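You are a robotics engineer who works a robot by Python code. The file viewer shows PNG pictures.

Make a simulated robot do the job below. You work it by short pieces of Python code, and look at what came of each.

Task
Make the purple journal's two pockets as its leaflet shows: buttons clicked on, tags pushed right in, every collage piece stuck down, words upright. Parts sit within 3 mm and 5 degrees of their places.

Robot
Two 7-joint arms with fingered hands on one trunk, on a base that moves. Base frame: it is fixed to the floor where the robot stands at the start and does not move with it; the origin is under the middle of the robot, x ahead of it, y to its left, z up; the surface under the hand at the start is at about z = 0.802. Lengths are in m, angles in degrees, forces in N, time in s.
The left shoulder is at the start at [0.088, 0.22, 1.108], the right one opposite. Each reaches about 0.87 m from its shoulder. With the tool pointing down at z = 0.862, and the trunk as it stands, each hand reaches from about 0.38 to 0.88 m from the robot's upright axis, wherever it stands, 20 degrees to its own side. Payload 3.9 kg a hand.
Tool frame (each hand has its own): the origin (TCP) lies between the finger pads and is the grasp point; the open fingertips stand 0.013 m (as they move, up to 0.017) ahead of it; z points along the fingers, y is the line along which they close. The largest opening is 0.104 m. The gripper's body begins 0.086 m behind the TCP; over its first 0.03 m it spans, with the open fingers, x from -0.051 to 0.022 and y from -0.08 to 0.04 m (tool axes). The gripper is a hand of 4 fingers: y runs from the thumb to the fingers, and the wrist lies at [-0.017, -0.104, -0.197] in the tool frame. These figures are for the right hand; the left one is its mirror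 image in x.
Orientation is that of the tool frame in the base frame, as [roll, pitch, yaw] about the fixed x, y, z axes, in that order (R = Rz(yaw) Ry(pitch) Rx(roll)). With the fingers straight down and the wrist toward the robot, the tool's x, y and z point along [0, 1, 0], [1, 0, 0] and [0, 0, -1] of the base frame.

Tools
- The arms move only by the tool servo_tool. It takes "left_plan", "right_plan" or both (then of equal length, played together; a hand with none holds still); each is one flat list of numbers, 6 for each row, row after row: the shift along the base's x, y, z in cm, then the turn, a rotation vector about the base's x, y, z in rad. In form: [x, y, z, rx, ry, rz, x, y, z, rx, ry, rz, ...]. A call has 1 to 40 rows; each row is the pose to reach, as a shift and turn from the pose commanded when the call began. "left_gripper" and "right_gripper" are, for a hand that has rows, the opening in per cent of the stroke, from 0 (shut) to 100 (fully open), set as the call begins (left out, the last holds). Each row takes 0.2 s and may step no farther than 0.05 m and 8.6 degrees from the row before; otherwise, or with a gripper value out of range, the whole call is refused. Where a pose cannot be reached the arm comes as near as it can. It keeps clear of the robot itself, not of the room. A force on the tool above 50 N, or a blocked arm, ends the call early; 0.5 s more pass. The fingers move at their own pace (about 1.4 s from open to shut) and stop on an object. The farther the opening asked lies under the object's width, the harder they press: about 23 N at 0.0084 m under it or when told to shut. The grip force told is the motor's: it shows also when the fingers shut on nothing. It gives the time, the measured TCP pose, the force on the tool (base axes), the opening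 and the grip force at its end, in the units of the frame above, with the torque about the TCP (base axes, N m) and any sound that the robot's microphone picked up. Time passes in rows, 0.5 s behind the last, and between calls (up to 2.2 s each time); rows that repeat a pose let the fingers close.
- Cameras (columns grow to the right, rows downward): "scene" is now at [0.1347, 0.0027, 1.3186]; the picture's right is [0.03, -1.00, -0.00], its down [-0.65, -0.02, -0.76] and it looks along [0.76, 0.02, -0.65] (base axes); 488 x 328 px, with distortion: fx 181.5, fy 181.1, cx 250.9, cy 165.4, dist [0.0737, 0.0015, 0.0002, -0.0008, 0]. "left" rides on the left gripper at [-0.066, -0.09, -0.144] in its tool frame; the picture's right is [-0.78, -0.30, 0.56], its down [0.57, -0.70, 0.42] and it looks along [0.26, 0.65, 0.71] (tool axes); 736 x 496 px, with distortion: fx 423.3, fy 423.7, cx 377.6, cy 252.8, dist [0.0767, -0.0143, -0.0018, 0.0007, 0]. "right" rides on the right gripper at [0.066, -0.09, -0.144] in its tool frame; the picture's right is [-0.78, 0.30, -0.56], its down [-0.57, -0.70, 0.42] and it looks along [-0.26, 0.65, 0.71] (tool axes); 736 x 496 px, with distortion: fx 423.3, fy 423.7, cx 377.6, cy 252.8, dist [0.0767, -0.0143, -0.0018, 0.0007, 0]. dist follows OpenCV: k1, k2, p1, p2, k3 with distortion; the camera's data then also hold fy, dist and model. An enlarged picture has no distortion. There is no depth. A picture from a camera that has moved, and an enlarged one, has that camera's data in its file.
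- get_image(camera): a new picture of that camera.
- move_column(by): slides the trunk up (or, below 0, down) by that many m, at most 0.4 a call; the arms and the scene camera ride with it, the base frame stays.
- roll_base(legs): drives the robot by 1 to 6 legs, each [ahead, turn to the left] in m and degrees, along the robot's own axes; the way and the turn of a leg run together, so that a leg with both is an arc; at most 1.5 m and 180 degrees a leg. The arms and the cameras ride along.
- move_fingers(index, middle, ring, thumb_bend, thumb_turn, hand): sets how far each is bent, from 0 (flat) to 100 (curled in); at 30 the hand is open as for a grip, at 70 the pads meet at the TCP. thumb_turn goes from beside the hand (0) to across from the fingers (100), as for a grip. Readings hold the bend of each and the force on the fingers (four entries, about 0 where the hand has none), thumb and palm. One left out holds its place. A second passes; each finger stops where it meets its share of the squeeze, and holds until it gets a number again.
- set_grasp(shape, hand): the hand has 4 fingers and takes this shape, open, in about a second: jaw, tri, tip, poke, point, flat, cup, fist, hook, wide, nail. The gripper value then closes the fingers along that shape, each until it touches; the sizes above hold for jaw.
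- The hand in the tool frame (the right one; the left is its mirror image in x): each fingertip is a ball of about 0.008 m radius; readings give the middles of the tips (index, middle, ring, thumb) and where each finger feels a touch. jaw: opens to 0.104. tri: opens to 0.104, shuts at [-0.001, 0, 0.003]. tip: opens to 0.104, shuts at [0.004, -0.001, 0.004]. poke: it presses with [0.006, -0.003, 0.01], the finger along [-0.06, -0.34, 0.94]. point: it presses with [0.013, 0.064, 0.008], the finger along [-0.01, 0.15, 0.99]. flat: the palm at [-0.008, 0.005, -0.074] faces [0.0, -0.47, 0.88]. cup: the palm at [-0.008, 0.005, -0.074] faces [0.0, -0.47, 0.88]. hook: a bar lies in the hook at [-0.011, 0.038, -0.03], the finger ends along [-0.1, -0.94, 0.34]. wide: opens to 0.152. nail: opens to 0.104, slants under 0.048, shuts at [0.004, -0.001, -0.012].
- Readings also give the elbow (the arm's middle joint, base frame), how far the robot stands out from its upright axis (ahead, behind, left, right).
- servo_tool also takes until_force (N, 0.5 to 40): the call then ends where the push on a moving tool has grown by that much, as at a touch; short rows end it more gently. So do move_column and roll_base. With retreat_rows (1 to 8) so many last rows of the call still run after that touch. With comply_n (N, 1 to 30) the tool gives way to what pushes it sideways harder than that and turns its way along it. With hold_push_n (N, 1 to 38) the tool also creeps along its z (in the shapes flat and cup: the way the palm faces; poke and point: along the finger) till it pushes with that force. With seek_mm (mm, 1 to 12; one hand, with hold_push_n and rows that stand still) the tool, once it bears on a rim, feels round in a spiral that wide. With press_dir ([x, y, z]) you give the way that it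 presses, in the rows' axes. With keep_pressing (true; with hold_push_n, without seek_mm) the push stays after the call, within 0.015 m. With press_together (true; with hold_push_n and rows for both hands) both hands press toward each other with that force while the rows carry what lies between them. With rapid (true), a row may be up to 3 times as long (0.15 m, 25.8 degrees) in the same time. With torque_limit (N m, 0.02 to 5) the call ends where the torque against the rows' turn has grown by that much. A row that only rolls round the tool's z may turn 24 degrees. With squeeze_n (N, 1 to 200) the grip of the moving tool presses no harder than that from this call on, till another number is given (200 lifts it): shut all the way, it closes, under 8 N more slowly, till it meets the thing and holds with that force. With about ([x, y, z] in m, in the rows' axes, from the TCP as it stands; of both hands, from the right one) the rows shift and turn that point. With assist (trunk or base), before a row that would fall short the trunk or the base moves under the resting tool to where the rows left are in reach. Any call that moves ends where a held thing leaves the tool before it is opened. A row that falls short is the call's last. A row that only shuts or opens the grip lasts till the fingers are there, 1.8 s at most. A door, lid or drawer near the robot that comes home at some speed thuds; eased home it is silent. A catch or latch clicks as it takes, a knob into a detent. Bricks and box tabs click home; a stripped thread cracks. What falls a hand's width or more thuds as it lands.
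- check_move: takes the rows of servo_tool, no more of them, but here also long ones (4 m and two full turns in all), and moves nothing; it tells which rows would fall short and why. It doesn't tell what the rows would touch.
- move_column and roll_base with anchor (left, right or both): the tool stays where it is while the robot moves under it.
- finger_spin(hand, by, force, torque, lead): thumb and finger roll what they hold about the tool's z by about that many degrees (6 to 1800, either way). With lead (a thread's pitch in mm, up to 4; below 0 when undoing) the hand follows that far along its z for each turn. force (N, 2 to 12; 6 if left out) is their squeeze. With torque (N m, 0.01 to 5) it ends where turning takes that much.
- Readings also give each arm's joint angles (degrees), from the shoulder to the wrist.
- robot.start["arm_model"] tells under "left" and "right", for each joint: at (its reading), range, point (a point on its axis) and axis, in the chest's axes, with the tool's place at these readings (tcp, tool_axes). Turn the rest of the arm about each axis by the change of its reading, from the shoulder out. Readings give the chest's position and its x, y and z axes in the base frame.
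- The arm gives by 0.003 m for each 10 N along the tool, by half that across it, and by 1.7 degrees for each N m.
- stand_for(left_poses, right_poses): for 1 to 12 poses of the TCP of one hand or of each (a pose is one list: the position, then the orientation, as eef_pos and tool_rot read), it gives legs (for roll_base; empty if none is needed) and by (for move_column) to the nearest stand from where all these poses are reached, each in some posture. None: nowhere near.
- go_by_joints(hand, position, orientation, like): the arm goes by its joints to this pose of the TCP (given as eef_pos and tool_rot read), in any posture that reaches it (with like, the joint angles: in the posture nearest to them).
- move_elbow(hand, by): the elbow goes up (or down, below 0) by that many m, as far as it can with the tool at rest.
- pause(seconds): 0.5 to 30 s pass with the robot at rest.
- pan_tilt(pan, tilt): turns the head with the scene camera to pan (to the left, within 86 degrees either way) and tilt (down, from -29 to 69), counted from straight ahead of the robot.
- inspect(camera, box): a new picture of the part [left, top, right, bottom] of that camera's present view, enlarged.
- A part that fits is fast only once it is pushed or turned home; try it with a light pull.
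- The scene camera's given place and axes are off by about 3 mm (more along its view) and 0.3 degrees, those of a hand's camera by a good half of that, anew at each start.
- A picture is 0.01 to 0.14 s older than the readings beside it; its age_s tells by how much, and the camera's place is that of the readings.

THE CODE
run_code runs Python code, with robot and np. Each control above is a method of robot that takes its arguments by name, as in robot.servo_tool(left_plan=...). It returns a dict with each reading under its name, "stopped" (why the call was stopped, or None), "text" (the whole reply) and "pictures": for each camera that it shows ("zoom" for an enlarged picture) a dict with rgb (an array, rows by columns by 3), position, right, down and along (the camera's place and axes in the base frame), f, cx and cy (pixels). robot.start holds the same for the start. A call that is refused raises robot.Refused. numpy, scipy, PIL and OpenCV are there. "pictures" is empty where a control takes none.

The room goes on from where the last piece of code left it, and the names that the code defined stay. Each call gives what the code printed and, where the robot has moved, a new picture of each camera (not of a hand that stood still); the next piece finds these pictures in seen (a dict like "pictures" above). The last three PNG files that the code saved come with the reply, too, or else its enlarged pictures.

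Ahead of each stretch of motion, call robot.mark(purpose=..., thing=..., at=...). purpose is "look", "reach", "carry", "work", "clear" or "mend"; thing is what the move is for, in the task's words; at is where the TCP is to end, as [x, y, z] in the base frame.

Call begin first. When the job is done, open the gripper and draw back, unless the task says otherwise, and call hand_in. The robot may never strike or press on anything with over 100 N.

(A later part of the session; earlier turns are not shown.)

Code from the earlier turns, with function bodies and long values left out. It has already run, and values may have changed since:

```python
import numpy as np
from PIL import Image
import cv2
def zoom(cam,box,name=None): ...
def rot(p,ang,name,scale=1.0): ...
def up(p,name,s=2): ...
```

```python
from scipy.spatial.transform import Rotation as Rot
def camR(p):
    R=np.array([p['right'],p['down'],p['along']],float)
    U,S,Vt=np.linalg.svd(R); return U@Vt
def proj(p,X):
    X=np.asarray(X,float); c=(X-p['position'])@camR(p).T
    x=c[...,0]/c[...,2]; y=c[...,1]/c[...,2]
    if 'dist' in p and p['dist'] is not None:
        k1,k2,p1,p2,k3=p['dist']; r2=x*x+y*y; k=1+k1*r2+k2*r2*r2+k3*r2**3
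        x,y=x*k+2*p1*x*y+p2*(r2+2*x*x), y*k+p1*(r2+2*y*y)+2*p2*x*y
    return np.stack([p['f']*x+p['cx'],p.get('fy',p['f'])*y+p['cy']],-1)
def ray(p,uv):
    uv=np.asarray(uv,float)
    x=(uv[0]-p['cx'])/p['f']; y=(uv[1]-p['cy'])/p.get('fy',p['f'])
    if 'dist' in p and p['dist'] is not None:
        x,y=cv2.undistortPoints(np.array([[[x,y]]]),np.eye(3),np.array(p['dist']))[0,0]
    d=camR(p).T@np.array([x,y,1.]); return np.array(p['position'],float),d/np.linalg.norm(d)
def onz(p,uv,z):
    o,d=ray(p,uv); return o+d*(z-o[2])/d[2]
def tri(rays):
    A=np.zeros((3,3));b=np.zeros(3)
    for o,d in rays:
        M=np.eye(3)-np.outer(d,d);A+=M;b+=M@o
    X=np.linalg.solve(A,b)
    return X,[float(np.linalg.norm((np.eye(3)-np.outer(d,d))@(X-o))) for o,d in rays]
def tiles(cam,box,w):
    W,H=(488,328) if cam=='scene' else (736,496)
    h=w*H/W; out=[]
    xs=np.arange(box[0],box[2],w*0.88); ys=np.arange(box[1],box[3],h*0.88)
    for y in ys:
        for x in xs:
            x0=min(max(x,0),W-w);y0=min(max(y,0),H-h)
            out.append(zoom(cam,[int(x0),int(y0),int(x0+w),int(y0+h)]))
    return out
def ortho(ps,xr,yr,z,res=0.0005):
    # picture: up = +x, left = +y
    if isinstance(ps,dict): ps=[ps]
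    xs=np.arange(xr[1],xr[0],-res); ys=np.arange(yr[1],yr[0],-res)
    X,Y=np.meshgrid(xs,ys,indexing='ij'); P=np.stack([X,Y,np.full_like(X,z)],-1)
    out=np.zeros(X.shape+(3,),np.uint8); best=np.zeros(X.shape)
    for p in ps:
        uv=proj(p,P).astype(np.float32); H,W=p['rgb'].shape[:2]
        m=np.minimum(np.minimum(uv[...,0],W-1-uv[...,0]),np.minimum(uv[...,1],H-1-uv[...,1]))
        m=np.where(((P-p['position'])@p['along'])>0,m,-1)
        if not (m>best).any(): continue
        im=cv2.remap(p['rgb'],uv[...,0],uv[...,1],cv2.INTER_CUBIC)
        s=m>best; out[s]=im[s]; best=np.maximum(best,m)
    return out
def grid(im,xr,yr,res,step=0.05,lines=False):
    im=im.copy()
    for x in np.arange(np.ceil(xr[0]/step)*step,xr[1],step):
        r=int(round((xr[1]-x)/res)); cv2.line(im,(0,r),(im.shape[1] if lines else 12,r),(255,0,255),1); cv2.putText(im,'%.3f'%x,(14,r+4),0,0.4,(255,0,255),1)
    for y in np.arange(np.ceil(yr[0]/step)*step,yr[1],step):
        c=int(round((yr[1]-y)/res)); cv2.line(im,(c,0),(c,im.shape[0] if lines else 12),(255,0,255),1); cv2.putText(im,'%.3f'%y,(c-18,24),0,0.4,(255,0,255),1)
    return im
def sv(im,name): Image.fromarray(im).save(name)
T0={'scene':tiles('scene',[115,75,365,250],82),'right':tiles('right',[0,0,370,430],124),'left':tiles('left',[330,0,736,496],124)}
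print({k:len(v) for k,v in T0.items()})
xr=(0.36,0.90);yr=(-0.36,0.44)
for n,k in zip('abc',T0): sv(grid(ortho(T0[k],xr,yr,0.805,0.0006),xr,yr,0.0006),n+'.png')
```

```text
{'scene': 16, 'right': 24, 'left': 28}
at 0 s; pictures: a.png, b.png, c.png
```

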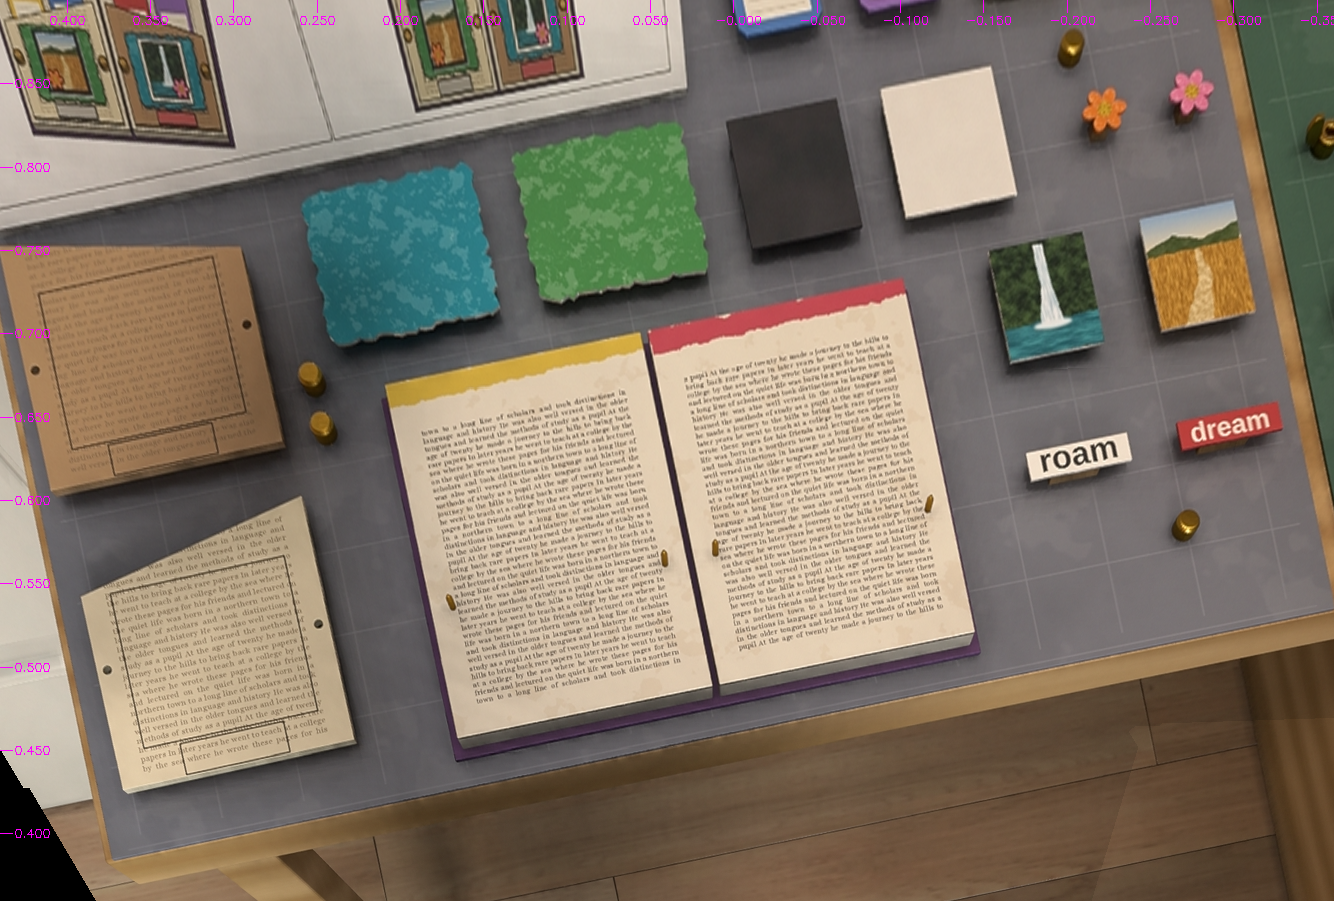

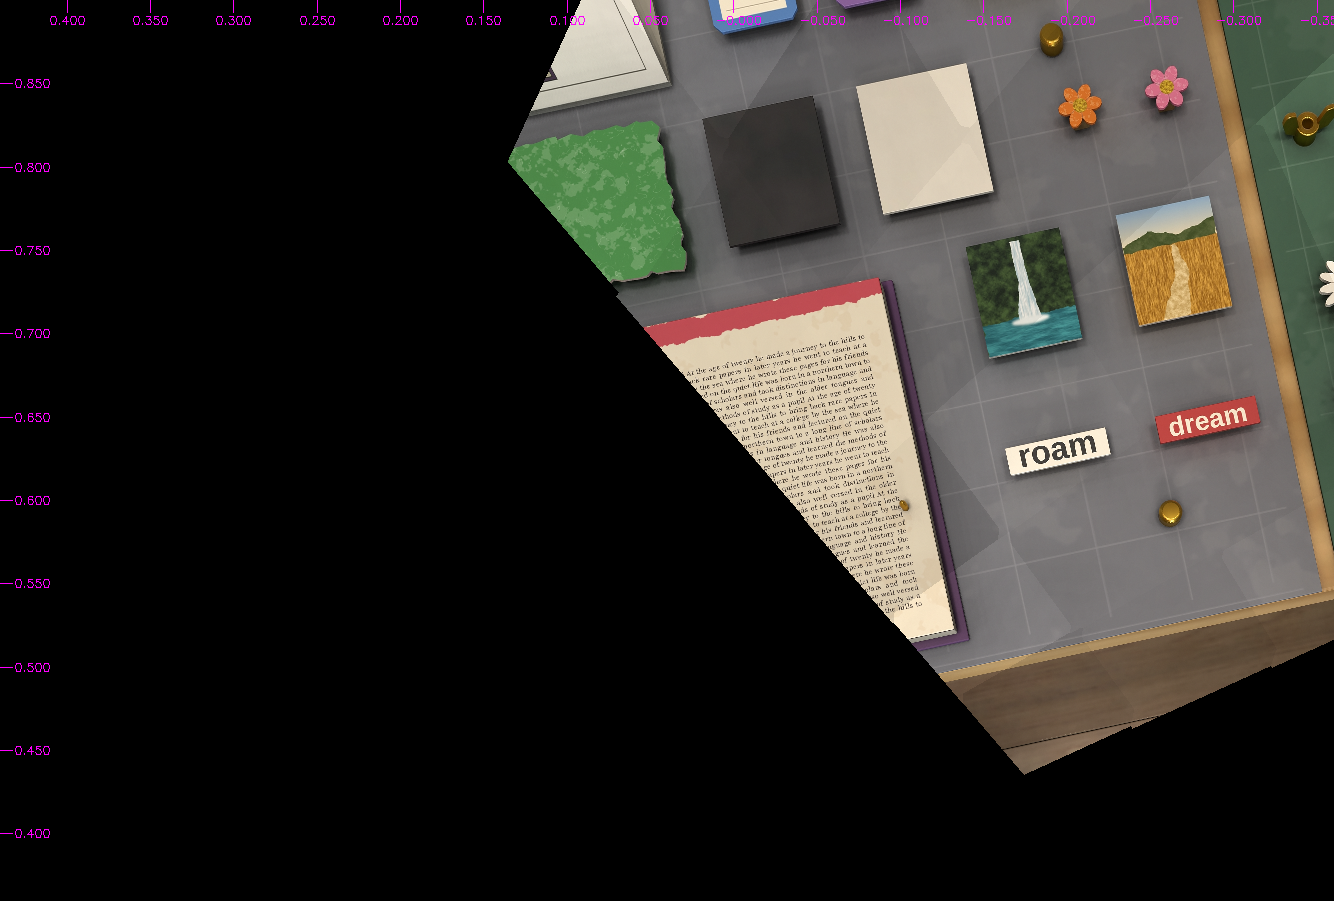

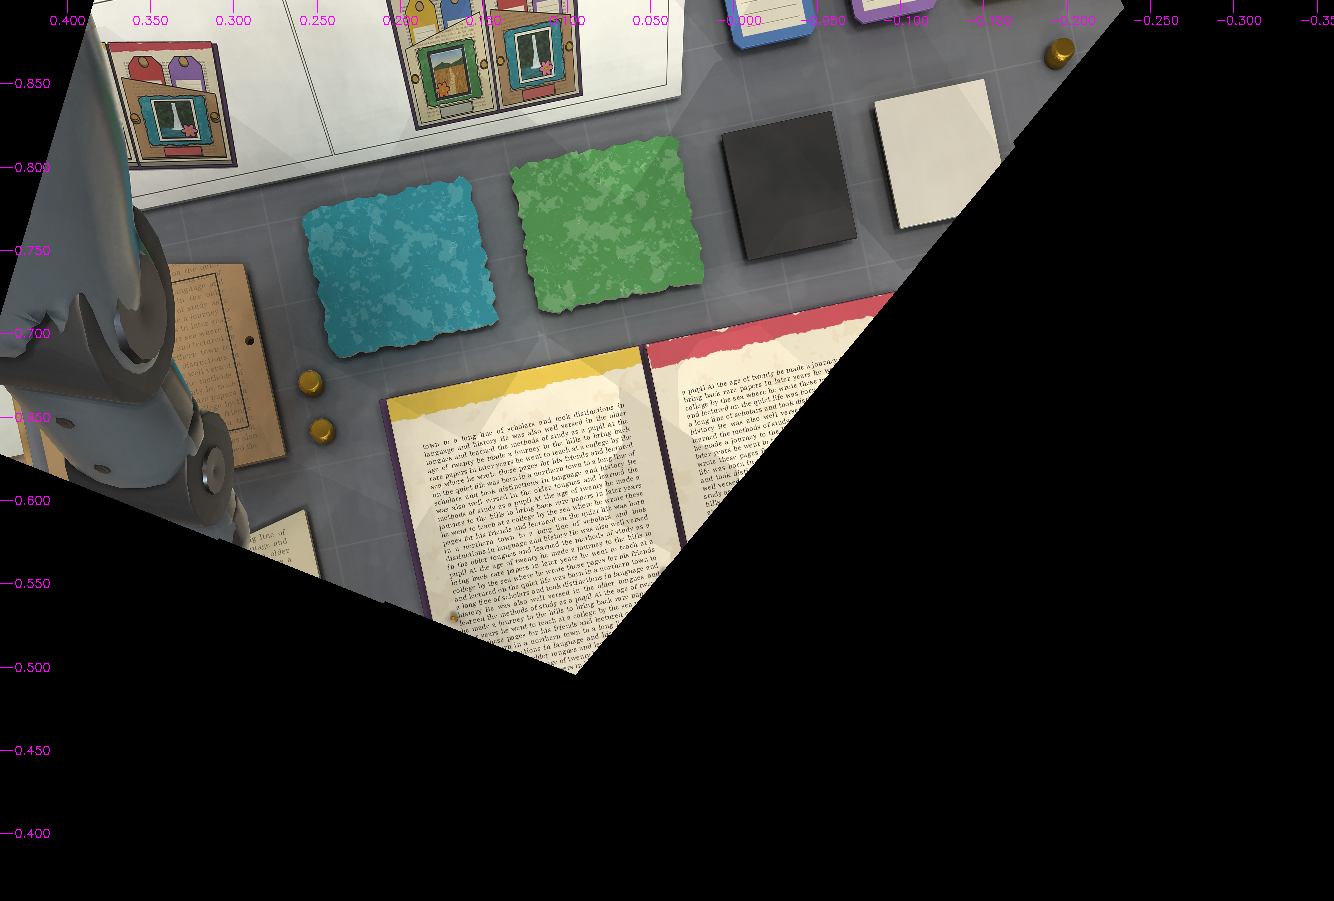

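```python
up(zoom('scene',[290,170,350,205]),'a.png',2.5)
up(zoom('scene',[280,135,340,180]),'b.png',2.5)
up(zoom('left',[380,330,500,430]),'c.png',1.6)
```

```text
at 0 s; pictures: a.png, b.png, c.png
```

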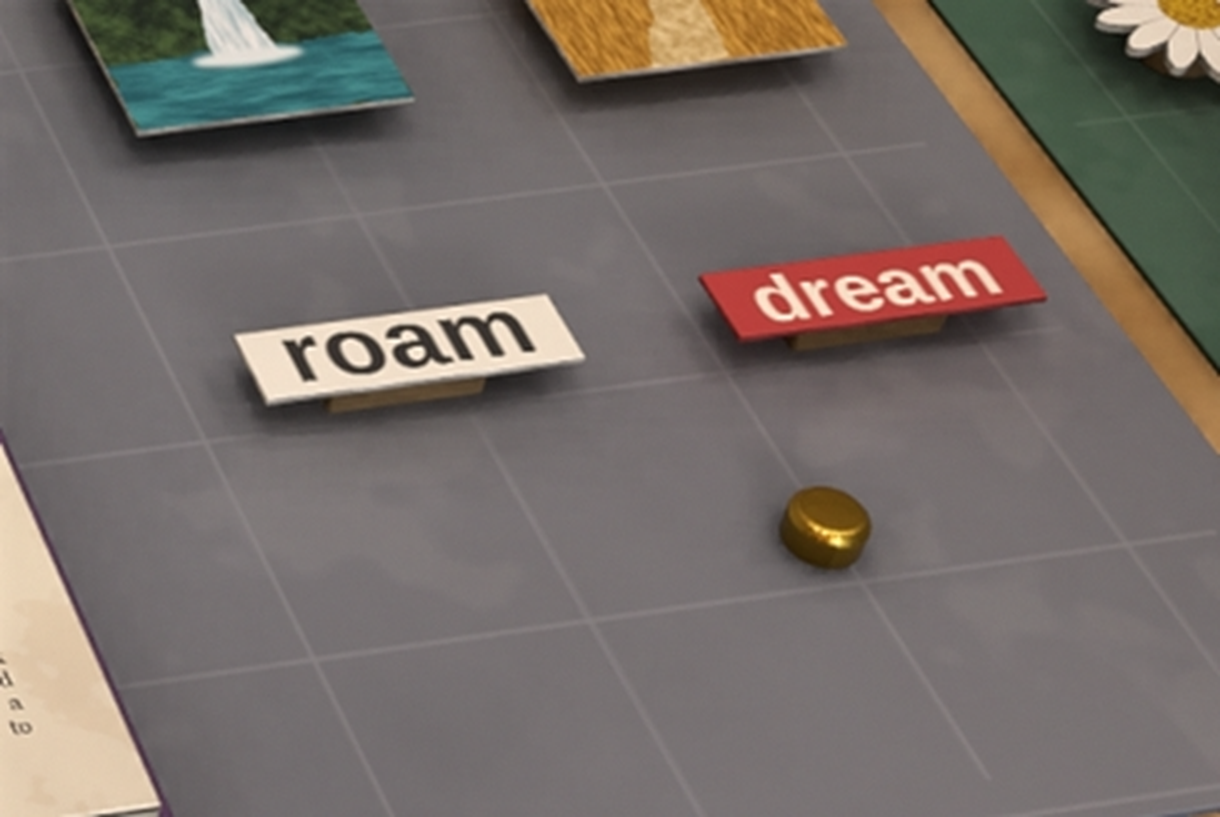

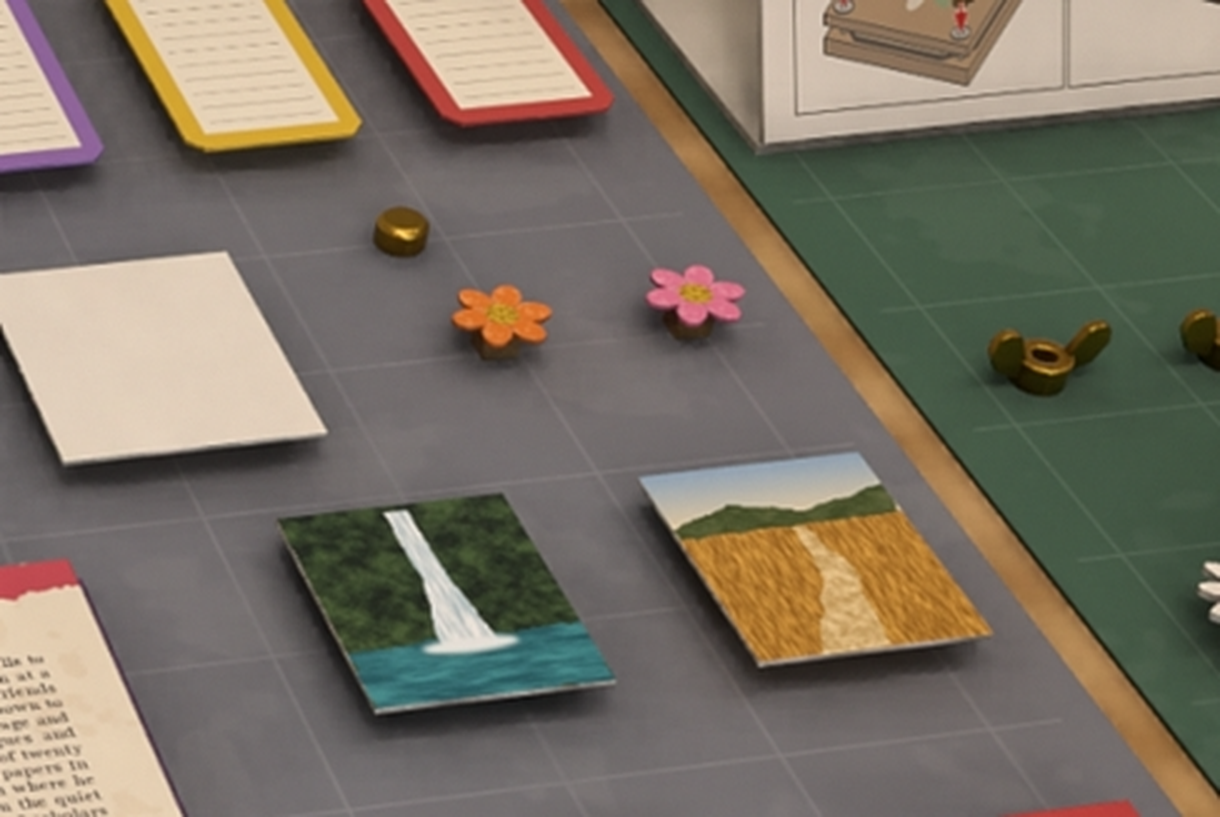

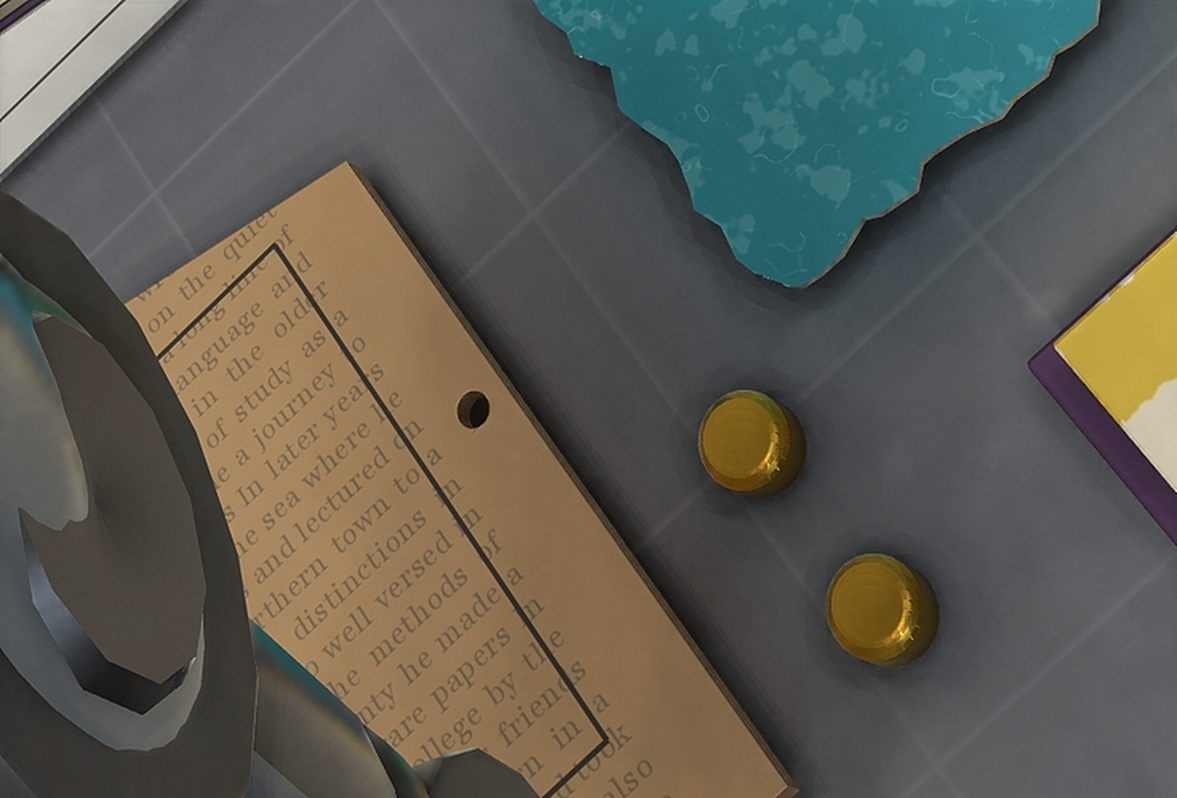

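```python
import json
am=robot.start['arm_model']
for h in am:
    print(h)
    v=am[h]
    if isinstance(v,dict):
        for k in v: print(' ',k,v[k])
    else: print(v)
xr=(0.70,1.10);yr=(-0.36,0.44)
sv(np.vstack([grid(ortho(T0[k],xr,yr,0.812,0.0006),xr,yr,0.0006) for k in ['scene','right']]),'a.png')
up(zoom('scene',[100,200,488,328]),'b.png',2)
```

```text
left
  at [62.46, 45.18, -17.94, 112.0, 52.34, -115.17, 47.49]
  range [[-66.0, 170.0], [-23.0, 147.0], [-147.0, 147.0], [2.0, 144.0], [-164.0, 164.0], [-115.0, 115.0], [-172.0, 172.0]]
  point [[0.0698, 0.1536, 0.0001], [0.088, 0.2198, 0.0106], [0.1559, 0.2692, -0.0112], [0.3313, 0.3698, -0.0423], [0.3848, 0.3074, 0.0353], [0.4751, 0.1944, 0.2266], [0.5082, 0.1945, 0.1827]]
  axis [[0.0001, -0.9554, -0.2955], [0.4623, -0.262, 0.8471], [-0.7829, -0.5691, 0.2513], [0.2536, -0.6608, -0.7064], [-0.2334, 0.6669, -0.7077], [-0.5882, -0.6764, -0.4433], [-0.6015, -0.0005, 0.7989]]
  slides [False, False, False, False, False, False, False]
  tcp [0.5795, 0.1777, 0.03]
  tool_axes [[-0.001, 1.0, -0.0001], [1.0, 0.001, -0.0004], [-0.0004, -0.0001, -1.0]]
right
  at [41.3, 83.04, -0.48, 126.72, 83.05, -98.23, 47.8]
  range [[-66.0, 170.0], [-23.0, 147.0], [-147.0, 147.0], [2.0, 144.0], [-164.0, 164.0], [-115.0, 115.0], [-172.0, 172.0]]
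  point [[0.0698, -0.1535, 0.0001], [0.0834, -0.2215, 0.005], [0.1068, -0.305, 0.0029], [0.184, -0.494, 0.0167], [0.2524, -0.4335, 0.0834], [0.3918, -0.3049, 0.2301], [0.425, -0.3049, 0.1861]]
  axis [[-0.0001, -0.9553, 0.2956], [-0.7511, -0.1951, -0.6307], [0.27, -0.9626, -0.0238], [-0.5961, -0.1865, 0.781], [0.4447, 0.7332, 0.5145], [0.5915, -0.6717, 0.446], [0.6021, 0.0, -0.7984]]
  slides [False, False, False, False, False, False, False]
  tcp [0.4964, -0.2881, 0.0335]
  tool_axes [[0.0, 1.0, -0.0001], [1.0, 0.0, 0.0003], [0.0003, -0.0001, -1.0]]
at 0 s; pictures: a.png, b.png
```

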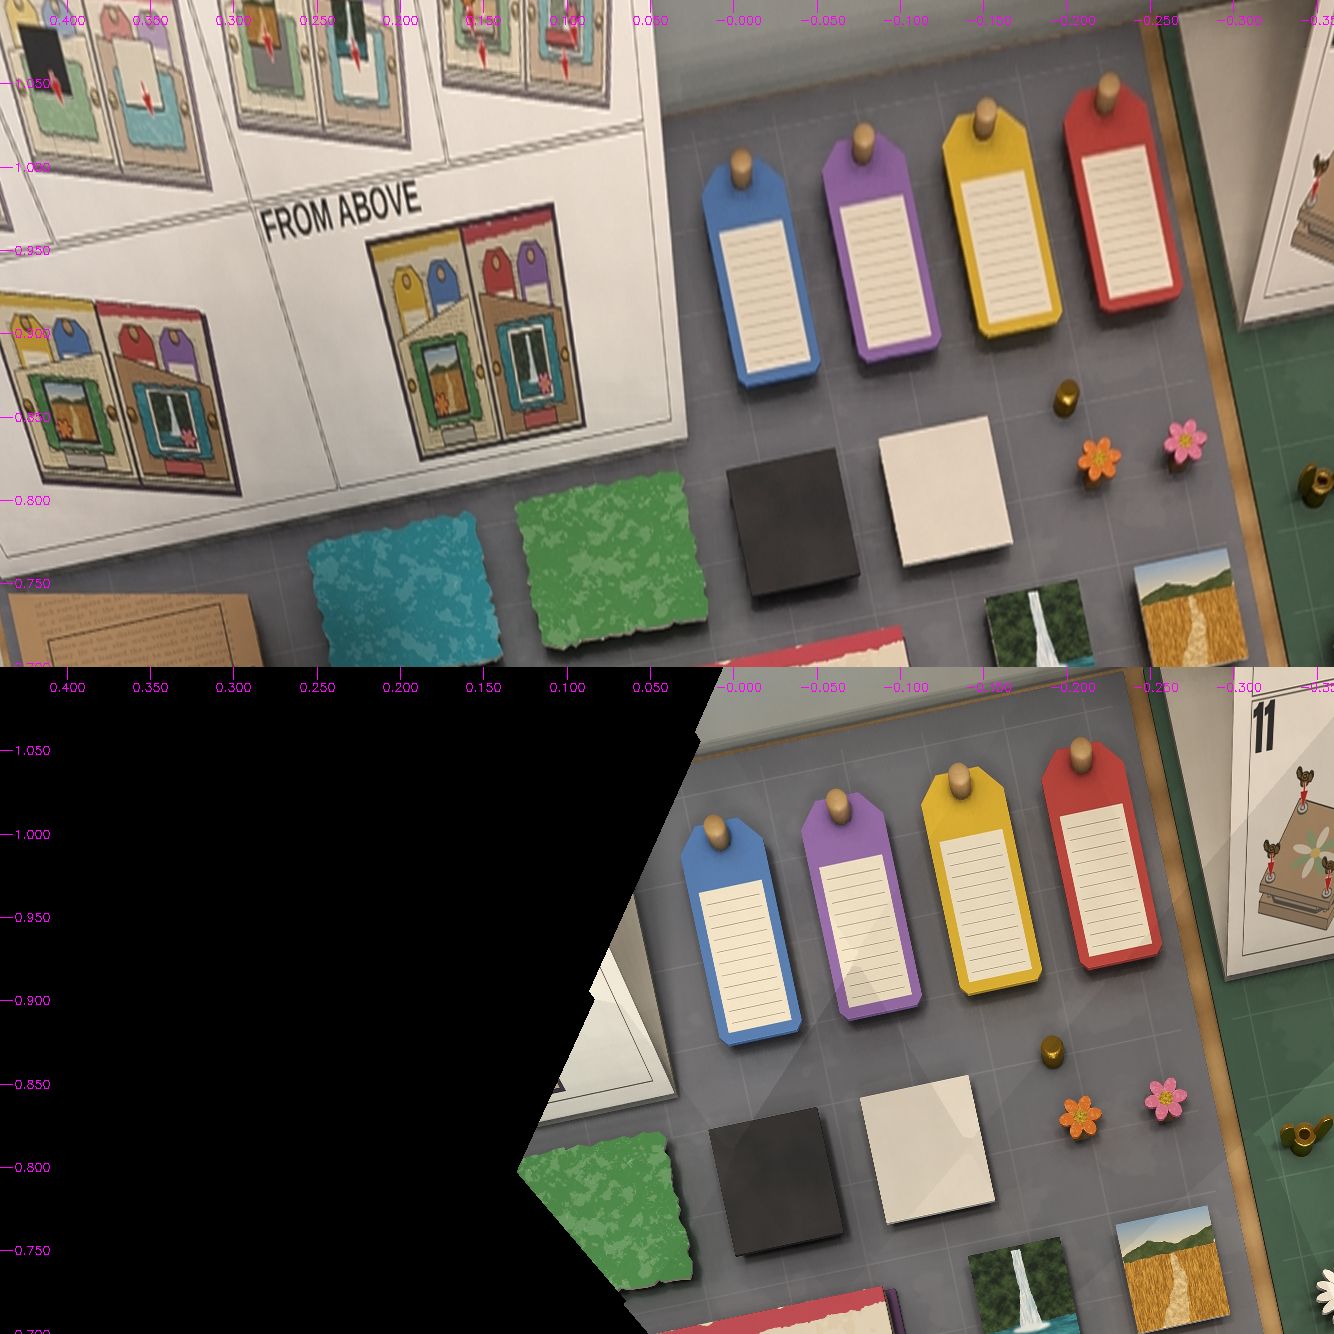

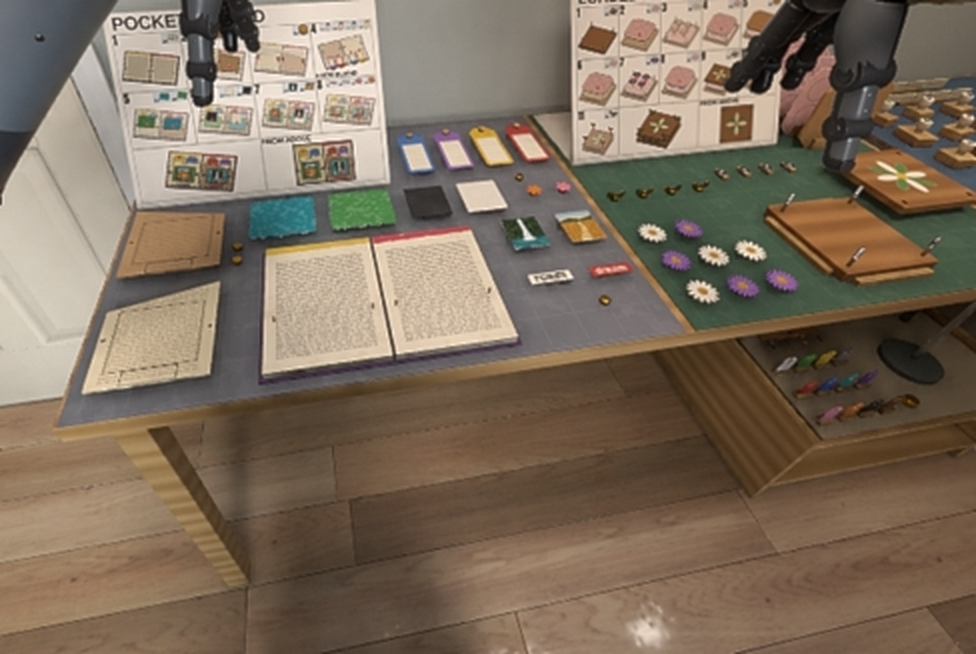

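```python
from scipy.optimize import least_squares
def fk(h,q,full=False):
    m=am[h]; R=np.eye(3); t=np.zeros(3); pts=[]
    for i in range(7):
        a=np.array(m['axis'][i]);a/=np.linalg.norm(a); p=np.array(m['point'][i])
        pts.append(R@p+t)
        Ri=Rot.from_rotvec(a*np.radians(q[i]-m['at'][i])).as_matrix()
        t=t+R@(p-Ri@p); R=R@Ri
    P=R@np.array(m['tcp'])+t; A=R@np.array(m['tool_axes']).T
    return (P,A,pts) if full else (P,A)
def Rdown(yaw):  # yaw = heading of tool y (thumb->fingers) in deg
    return Rot.from_euler('xyz',[180,0,90+yaw],degrees=True).as_matrix()
def ik(h,P,A,q0=None):
    m=am[h]; lo,hi=np.array(m['range']).T
    q0=np.array(m['at'] if q0 is None else q0); q0=np.clip(q0,lo+3,hi-3)
    def f(q):
        p,a=fk(h,q); return np.r_[(p-P)*1000,Rot.from_matrix(a@A.T).as_rotvec()*300,(q-q0)*0.002]
    s=least_squares(f,q0,bounds=(lo+2,hi-2))
    return s.x,np.linalg.norm(s.fun[:6])
for h,y in (('right',-0.15),('right',0.1),('left',0.1),('left',0.3)):
  for cz in (1.0965,1.0):
    print(h,y,cz,[ (x,round(ik(h,np.array([x,y,0.815-cz]),Rdown(0))[1])) for x in (0.25,0.3,0.35,0.4,0.8,0.85,0.9,0.93)])
for h in am:
    print(h,[np.round(np.linalg.norm(np.array(am[h]['point'][i])-np.array(am[h]['point'][j])),3) for i,j in ((1,3),(3,5))])
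print(robot.stand_for(right_poses=[[1.035,-0.21,0.82,180,0,102],[0.99,0.0,0.82,180,0,102],[0.65,0.15,0.825,180,0,102]])['text'])
print(robot.stand_for(right_poses=[[1.035,-0.21,0.82,180,0,102],[0.99,0.0,0.82,180,0,102],[0.65,0.15,0.825,180,0,102],[0.475,0.09,0.825,180,0,102],[0.585,-0.26,0.81,180,0,102]],left_poses=[[0.5,0.31,0.81,180,0,102],[0.52,0.1,0.82,180,0,102],[0.55,-0.05,0.82,180,0,102]])['text'])
```

```text
right -0.15 1.0965 [(0.25, 76), (0.3, 52), (0.35, 23), (0.4, 0), (0.8, 0), (0.85, 19), (0.9, 62), (0.93, 88)]
right -0.15 1.0 [(0.25, 101), (0.3, 76), (0.35, 44), (0.4, 8), (0.8, 0), (0.85, 11), (0.9, 54), (0.93, 79)]
right 0.1 1.0965 [(0.25, 0), (0.3, 0), (0.35, 0), (0.4, 0), (0.8, 34), (0.85, 73), (0.9, 113), (0.93, 138)]
right 0.1 1.0 [(0.25, 10), (0.3, 0), (0.35, 0), (0.4, 0), (0.8, 27), (0.85, 65), (0.9, 104), (0.93, 129)]
left 0.1 1.0965 [(0.25, 47), (0.3, 23), (0.35, 0), (0.4, 0), (0.8, 0), (0.85, 24), (0.9, 66), (0.93, 92)]
left 0.1 1.0 [(0.25, 166), (0.3, 46), (0.35, 20), (0.4, 0), (0.8, 0), (0.85, 16), (0.9, 58), (0.93, 84)]
left 0.3 1.0965 [(0.25, 117), (0.3, 83), (0.35, 16), (0.4, 5), (0.8, 0), (0.85, 23), (0.9, 66), (0.93, 92)]
left 0.3 1.0 [(0.25, 149), (0.3, 125), (0.35, 69), (0.4, 28), (0.8, 0), (0.85, 16), (0.9, 58), (0.93, 83)]
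left [np.float64(0.291), np.float64(0.352)]
right [np.float64(0.291), np.float64(0.353)]
legs: [[0.3, 0.0], [0.0, 15.0]]
by: 0.0
legs: [[0.0, -11.3], [0.3824, 0.0], [0.0, 26.3]]
by: 0.2
at 0 s; pictures: scene
```

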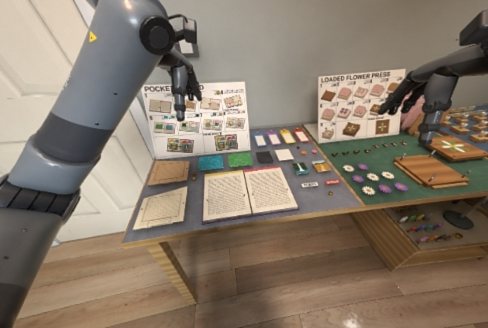

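```python
CAL={c:np.zeros(6) for c in ('scene','left','right')}   # dt (cam axes), rotvec (cam axes)
def corr(p,cam,cal=None):
    c=CAL[cam] if cal is None else cal
    R=camR(p); q=dict(p)
    q['position']=np.array(p['position'])+R.T@c[:3]
    R2=(R.T@Rot.from_rotvec(c[3:]).as_matrix()).T
    q['right'],q['down'],q['along']=R2
    return q
class View:
    def __init__(s,cam,ps): 
        s.cam=cam; s.raw=ps if isinstance(ps,list) else [ps]; s.extra=np.zeros(6)
    @property
    def ps(s): return [corr(p,s.cam,CAL[s.cam]+s.extra) for p in s.raw]
    @property
    def pos(s): return corr(s.raw[0],s.cam,CAL[s.cam]+s.extra)['position']
    def nd(s,X):  # normalised image coords of the world point under present calibration
        p=corr(s.raw[0],s.cam,CAL[s.cam]+s.extra); c=(np.asarray(X)-p['position'])@camR(p).T; return c[...,:2]/c[...,2:]
    def ray(s,n):
        p=corr(s.raw[0],s.cam,CAL[s.cam]+s.extra); d=camR(p).T@np.r_[n,1.]; return p['position'],d/np.linalg.norm(d)
    def at(s,n,z):
        o,d=s.ray(n); return o+d*(z-o[2])/d[2]
    def ortho(s,xr,yr,z,res): return ortho(s.ps,xr,yr,z,res)
def prep(im,s1=0.8,s2=6):
    g=cv2.cvtColor(im,cv2.COLOR_RGB2GRAY).astype(np.float32); g=np.log(g+10)
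    return cv2.GaussianBlur(g,(0,0),s1)-cv2.GaussianBlur(g,(0,0),s2)
def peak(r):
    _,mx,_,(j,i)=cv2.minMaxLoc(r)
    if 0<i<r.shape[0]-1 and 0<j<r.shape[1]-1:
        di=0.5*(r[i-1,j]-r[i+1,j])/(r[i-1,j]-2*r[i,j]+r[i+1,j]); dj=0.5*(r[i,j-1]-r[i,j+1])/(r[i,j-1]-2*r[i,j]+r[i,j+1])
        return i+di,j+dj,mx
    return i,j,-1
def match(va,vb,X,half=0.012,search=0.02,res=0.0004):
    x,y,z=X; n=int(half/res); m=int(search/res)
    A=va.ortho((x-n*res-res/2,x+n*res),(y-n*res-res/2,y+n*res),z,res)
    B=vb.ortho((x-(n+m)*res-res/2,x+(n+m)*res),(y-(n+m)*res-res/2,y+(n+m)*res),z,res)
    if (A.sum(2)==0).any(): return None
    r=cv2.matchTemplate(prep(B),prep(A),cv2.TM_CCOEFF_NORMED); i,j,mx=peak(r)
    Xb=np.array([x-(i-m)*res,y-(j-m)*res,z])
    return va.nd(X),vb.nd(Xb),mx,Xb-np.array(X)
V0={k:View(k,T0[k]) for k in T0}
def px0(c,r,z=0.805): return np.array([0.90-r*0.0006,0.44-c*0.0006,z])
feat={'teal1':(370,230),'teal2':(440,280),'teal3':(370,300),'green1':(560,190),'green2':(640,170),'green3':(650,240),'green4':(580,250),
'blackTR':(836,100),'blackTL':(727,121),'whiteTL':(881,88),'whiteTR':(990,67),'whiteBL':(906,216),
'wf':(1045,310),'wf2':(1035,265),'field':(1198,255),'roam':(1078,455),'dream':(1228,425),'orange':(1103,109),'pink':(1191,91),
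'pgL1':(450,440),'pgL2':(600,410),'pgL3':(480,560),'pgL4':(600,520),'pgL5':(530,620),'pgR1':(710,390),'pgR2':(870,350),'pgR3':(880,480),'pgR4':(900,590),'pgR5':(790,440),
'brownTR':(213,258),'brownhole':(246,324),'brownBR':(245,412)}
obs={}
for k,(c,r) in feat.items():
    X=V0['scene'].at(V0['scene'].nd(px0(c,r)),0.812)
    o={}
    for h in ('left','right'):
        m=match(V0['scene'],V0[h],X)
        if m and m[2]>0.55: o['scene']=m[0]; o[h]=m[1]; print(k,h,round(m[2],2),np.round(m[3][:2]*1000,1))
    if o: obs[k]=(X,[(V0[c],n) for c,n in o.items()])
```

```text
teal1 left 0.91 [-3.7  1.3]
teal2 left 0.92 [-3.1  1.6]
teal3 left 0.92 [-3.1  1.1]
green1 left 0.93 [-3.5  2.8]
green2 left 0.85 [-3.4  3.3]
green2 right 0.91 [ 3.9 10.3]
green3 left 0.94 [-2.8  3.3]
green3 right 0.93 [4.  9.8]
green4 left 0.92 [-3.   2.8]
blackTR left 0.88 [-2.7  4.7]
blackTR right 0.66 [ 5.  10.1]
blackTL left 0.64 [-3.4  5.8]
blackTL right 0.91 [ 4.7 10.4]
whiteTL left 0.89 [-3.5  5.2]
whiteTL right 0.92 [ 4.5 10.7]
whiteTR left 0.93 [-3.5  6. ]
whiteTR right 0.91 [ 4.7 11.5]
whiteBL left 0.91 [-1.   5.2]
whiteBL right 0.87 [ 5.9 10. ]
wf right 0.94 [ 5.4 10.1]
wf2 right 0.94 [ 5.5 10.4]
field right 0.89 [ 6.1 11. ]
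roam right 0.92 [6.4 9.4]
dream right 0.91 [ 6.9 10.1]
orange left 0.7 [10.8 -3.2]
orange right 0.85 [ 5.5 11.2]
pink right 0.87 [ 5.9 11.6]
pgL1 left 0.88 [-3.2  0.9]
pgL2 left 0.84 [-3.  2.]
pgL3 left 0.87 [-2.2  0.7]
pgL4 left 0.86 [-2.3  1.7]
pgL5 left 0.63 [-1.6  0.9]
pgR1 left 0.82 [-2.9  2.9]
pgR2 left 0.61 [ -4.8 -18. ]
pgR2 right 0.86 [ 3.7 10.7]
pgR3 right 0.88 [4.4 9.9]
pgR5 right 0.58 [-2.9 -4.8]
brownTR left 0.89 [-5.5 -0.5]
brownhole left 0.94 [-5.2 -0.5]
brownBR left 0.84 [-3.9 -0.5]
at 0 s; pictures: none, as the robot has not moved
```

```python
for k in ('orange','pgR2'):
    obs[k]=(obs[k][0],[(v,n) for v,n in obs[k][1] if v.cam!='left'])
obs['pgR5']=(obs['pgR5'][0],[(v,n) for v,n in obs['pgR5'][1] if v.cam!='right']); del obs['pgR5']
for k in ('whiteBL','blackTL','pgL5'): del obs[k]
SIG={'scene':np.r_[0.003,0.003,0.005,[np.radians(0.3)]*3],'left':np.r_[0.0018,0.0018,0.003,[np.radians(0.18)]*3]}
SIG['right']=SIG['left']
def bundle(obs,planes={},zfix={},vs=(0.0003,0.0005),verbose=True):
    keys=list(obs); views=[]
    for k in keys:
        for v,n in obs[k][1]:
            if v not in views: views.append(v)
    cams=list(CAL); nv=len(views); pl=list(planes)
    base=[(np.array(v.raw[0]['position'],float),camR(v.raw[0])) for v in views]
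    I=[];J=[];N=[]
    for i,k in enumerate(keys):
        for v,n in obs[k][1]: I.append(i);J.append(views.index(v));N.append(n)
    I=np.array(I);J=np.array(J);N=np.array(N)
    sg=np.array([0.00035 if views[j].cam=='scene' else 0.0003 for j in J])
    x0=np.r_[np.concatenate([CAL[c] for c in cams]),np.concatenate([v.extra for v in views]),np.concatenate([obs[k][0] for k in keys]),[np.mean([obs[k][0][2] for k in planes[p] if k in obs]) for p in pl]]
    def f(x,ret=False):
        C=x[:18].reshape(3,6);E=x[18:18+6*nv].reshape(nv,6);P=x[18+6*nv:18+6*nv+3*len(keys)].reshape(-1,3);Z=x[18+6*nv+3*len(keys):]
        pos=[];Rs=[]
        for j,v in enumerate(views):
            c=C[cams.index(v.cam)]+E[j]; p,R=base[j]; pos.append(p+R.T@c[:3]); Rs.append((R.T@Rot.from_rotvec(c[3:]).as_matrix()).T)
        pos=np.array(pos);Rs=np.array(Rs)
        c=np.einsum('nij,nj->ni',Rs[J],P[I]-pos[J]); e=(c[:,:2]/c[:,2:]-N)
        if ret: return e*c[:,2:],C,E,P,Z
        r=[(e/sg[:,None]).ravel()]+[C[i]/SIG[c] for i,c in enumerate(cams)]+[(E/np.r_[[vs[0]]*3,[vs[1]]*3]).ravel()]
        for ip,p in enumerate(pl): r.append(np.array([(P[keys.index(k),2]-Z[ip])/0.0002 for k in planes[p] if k in keys]))
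        for p,(z,s) in zfix.items(): r.append([(Z[pl.index(p)]-z)/s])
        return np.concatenate(r)
    s=least_squares(f,x0,x_scale=0.001,loss='soft_l1',f_scale=2.0)
    e,C,E,P,Z=f(s.x,True)
    for i,c in enumerate(cams): CAL[c]=C[i]
    for j,v in enumerate(views): v.extra=E[j]
    for i,k in enumerate(keys): obs[k]=(P[i],obs[k][1])
    if verbose:
        for c in cams: print(c,np.round(CAL[c][:3]*1000,1),np.round(np.degrees(CAL[c][3:]),2))
        print('rms mm',np.sqrt((e**2).mean())*1000,'max',np.abs(e).max()*1000,keys[I[np.abs(e).max(1).argmax()]],dict(zip(pl,np.round(Z,4))))
    return dict(zip(pl,Z))
planes={'page':[k for k in obs if k.startswith('pg')],'torn':[k for k in obs if k[:4] in('teal','gree')],'brown':[k for k in obs if k.startswith('brown')],'photo':['wf','wf2','field'],'mat':['blackTR','whiteTL','whiteTR'],'label':['roam','dream']}
bundle(obs,planes)
for k in obs: print(k,np.round(obs[k][0],4))
```

```text
scene [-1.3 -1.   8. ] [-0.02 -0.29 -0.16]
left [-0.9 -0.8 -0.7] [-0.04 -0.16  0.01]
right [-0.3  2.  -0.7] [-0.24 -0.02 -0.01]
rms mm 0.05985952062322325 max 0.321329256789103 blackTR {'page': np.float64(0.8166), 'torn': np.float64(0.8146), 'brown': np.float64(0.8172), 'photo': np.float64(0.8141), 'mat': np.float64(0.8141), 'label': np.float64(0.8135)}
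teal1 [0.7501 0.2177 0.8146]
teal2 [0.7211 0.1766 0.8146]
teal3 [0.7092 0.2174 0.8146]
green1 [0.7739 0.107  0.8146]
green2 [0.7858 0.0604 0.8147]
green3 [0.745  0.0543 0.8146]
green4 [0.739  0.0951 0.8146]
blackTR [ 0.8283 -0.0542  0.8139]
whiteTL [ 0.8346 -0.0801  0.8141]
whiteTR [ 0.8469 -0.1435  0.8143]
wf [ 0.7055 -0.1765  0.8141]
wf2 [ 0.732  -0.1705  0.8141]
field [ 0.7383 -0.2656  0.8141]
roam [ 0.6218 -0.1965  0.8135]
dream [ 0.6398 -0.284   0.8135]
orange [ 0.8235 -0.2098  0.8138]
pink [ 0.8344 -0.2611  0.8137]
pgL1 [0.6259 0.1696 0.8166]
pgL2 [0.6438 0.0825 0.8166]
pgL3 [0.5563 0.1517 0.8166]
pgL4 [0.5799 0.0822 0.8166]
pgR1 [0.6557 0.0187 0.8166]
pgR2 [ 0.6791 -0.0741  0.8166]
pgR3 [ 0.604  -0.0804  0.8165]
brownTR [0.7303 0.3077 0.8172]
brownhole [0.6918 0.2882 0.8172]
brownBR [0.6413 0.2886 0.8171]
at 0 s; pictures: none, as the robot has not moved
```

```python
TH=np.radians(11.8)
def ab2w(a,b,z=0.): 
    a=np.asarray(a,float);b=np.asarray(b,float)
    return np.stack([a*np.cos(TH)-b*np.sin(TH),a*np.sin(TH)+b*np.cos(TH),np.zeros_like(a)+z],-1)
def w2ab(X):
    X=np.asarray(X,float); return np.stack([X[...,0]*np.cos(TH)+X[...,1]*np.sin(TH),-X[...,0]*np.sin(TH)+X[...,1]*np.cos(TH),X[...,2]],-1)
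def sample(ps,P):
    if isinstance(ps,dict): ps=[ps]
    out=np.zeros(P.shape[:2]+(3,),np.uint8); best=np.zeros(P.shape[:2])
    cs=P[::max(1,P.shape[0]//12),::max(1,P.shape[1]//12)]
    for p in ps:
        H,W=p['rgb'].shape[:2]
        u=proj(p,cs)
        if u[...,0].max()<-60 or u[...,0].min()>W+60 or u[...,1].max()<-60 or u[...,1].min()>H+60: continue
        uv=proj(p,P).astype(np.float32)
        m=np.minimum(np.minimum(uv[...,0],W-1-uv[...,0]),np.minimum(uv[...,1],H-1-uv[...,1]))
        m=np.where((((P-p['position'])@p['along'])>0)&(m>0),m+p['f']*0.2,-1)
        if not (m>best).any(): continue
        im=cv2.remap(p['rgb'],uv[...,0],uv[...,1],cv2.INTER_CUBIC)
        s=m>best; out[s]=im[s]; best=np.maximum(best,m)
    return out
def plan(v,ar,br,z,res=0.0002,step=0.01,marks=(),g=True):
    A,B=np.meshgrid(ar[1]-np.arange(int(round((ar[1]-ar[0])/res)))*res,br[1]-np.arange(int(round((br[1]-br[0])/res)))*res,indexing='ij')
    im=sample(v.ps,ab2w(A,B,z))
    if g: im=grid(im,ar,br,res,step)
    for m in marks:
        c=(int(round((br[1]-m[1])/res)),int(round((ar[1]-m[0])/res)))
        cv2.drawMarker(im,c,(255,0,0),cv2.MARKER_CROSS,14,1)
    return im
sv(plan(V0['scene'],(0.46,0.86),(0.08,0.30),0.8172,0.00033,0.02),'a.png')
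sv(plan(V0['scene'],(0.46,0.72),(-0.26,0.09),0.8166,0.00025,0.02),'b.png')
```

```text
at 0 s; pictures: a.png, b.png
```

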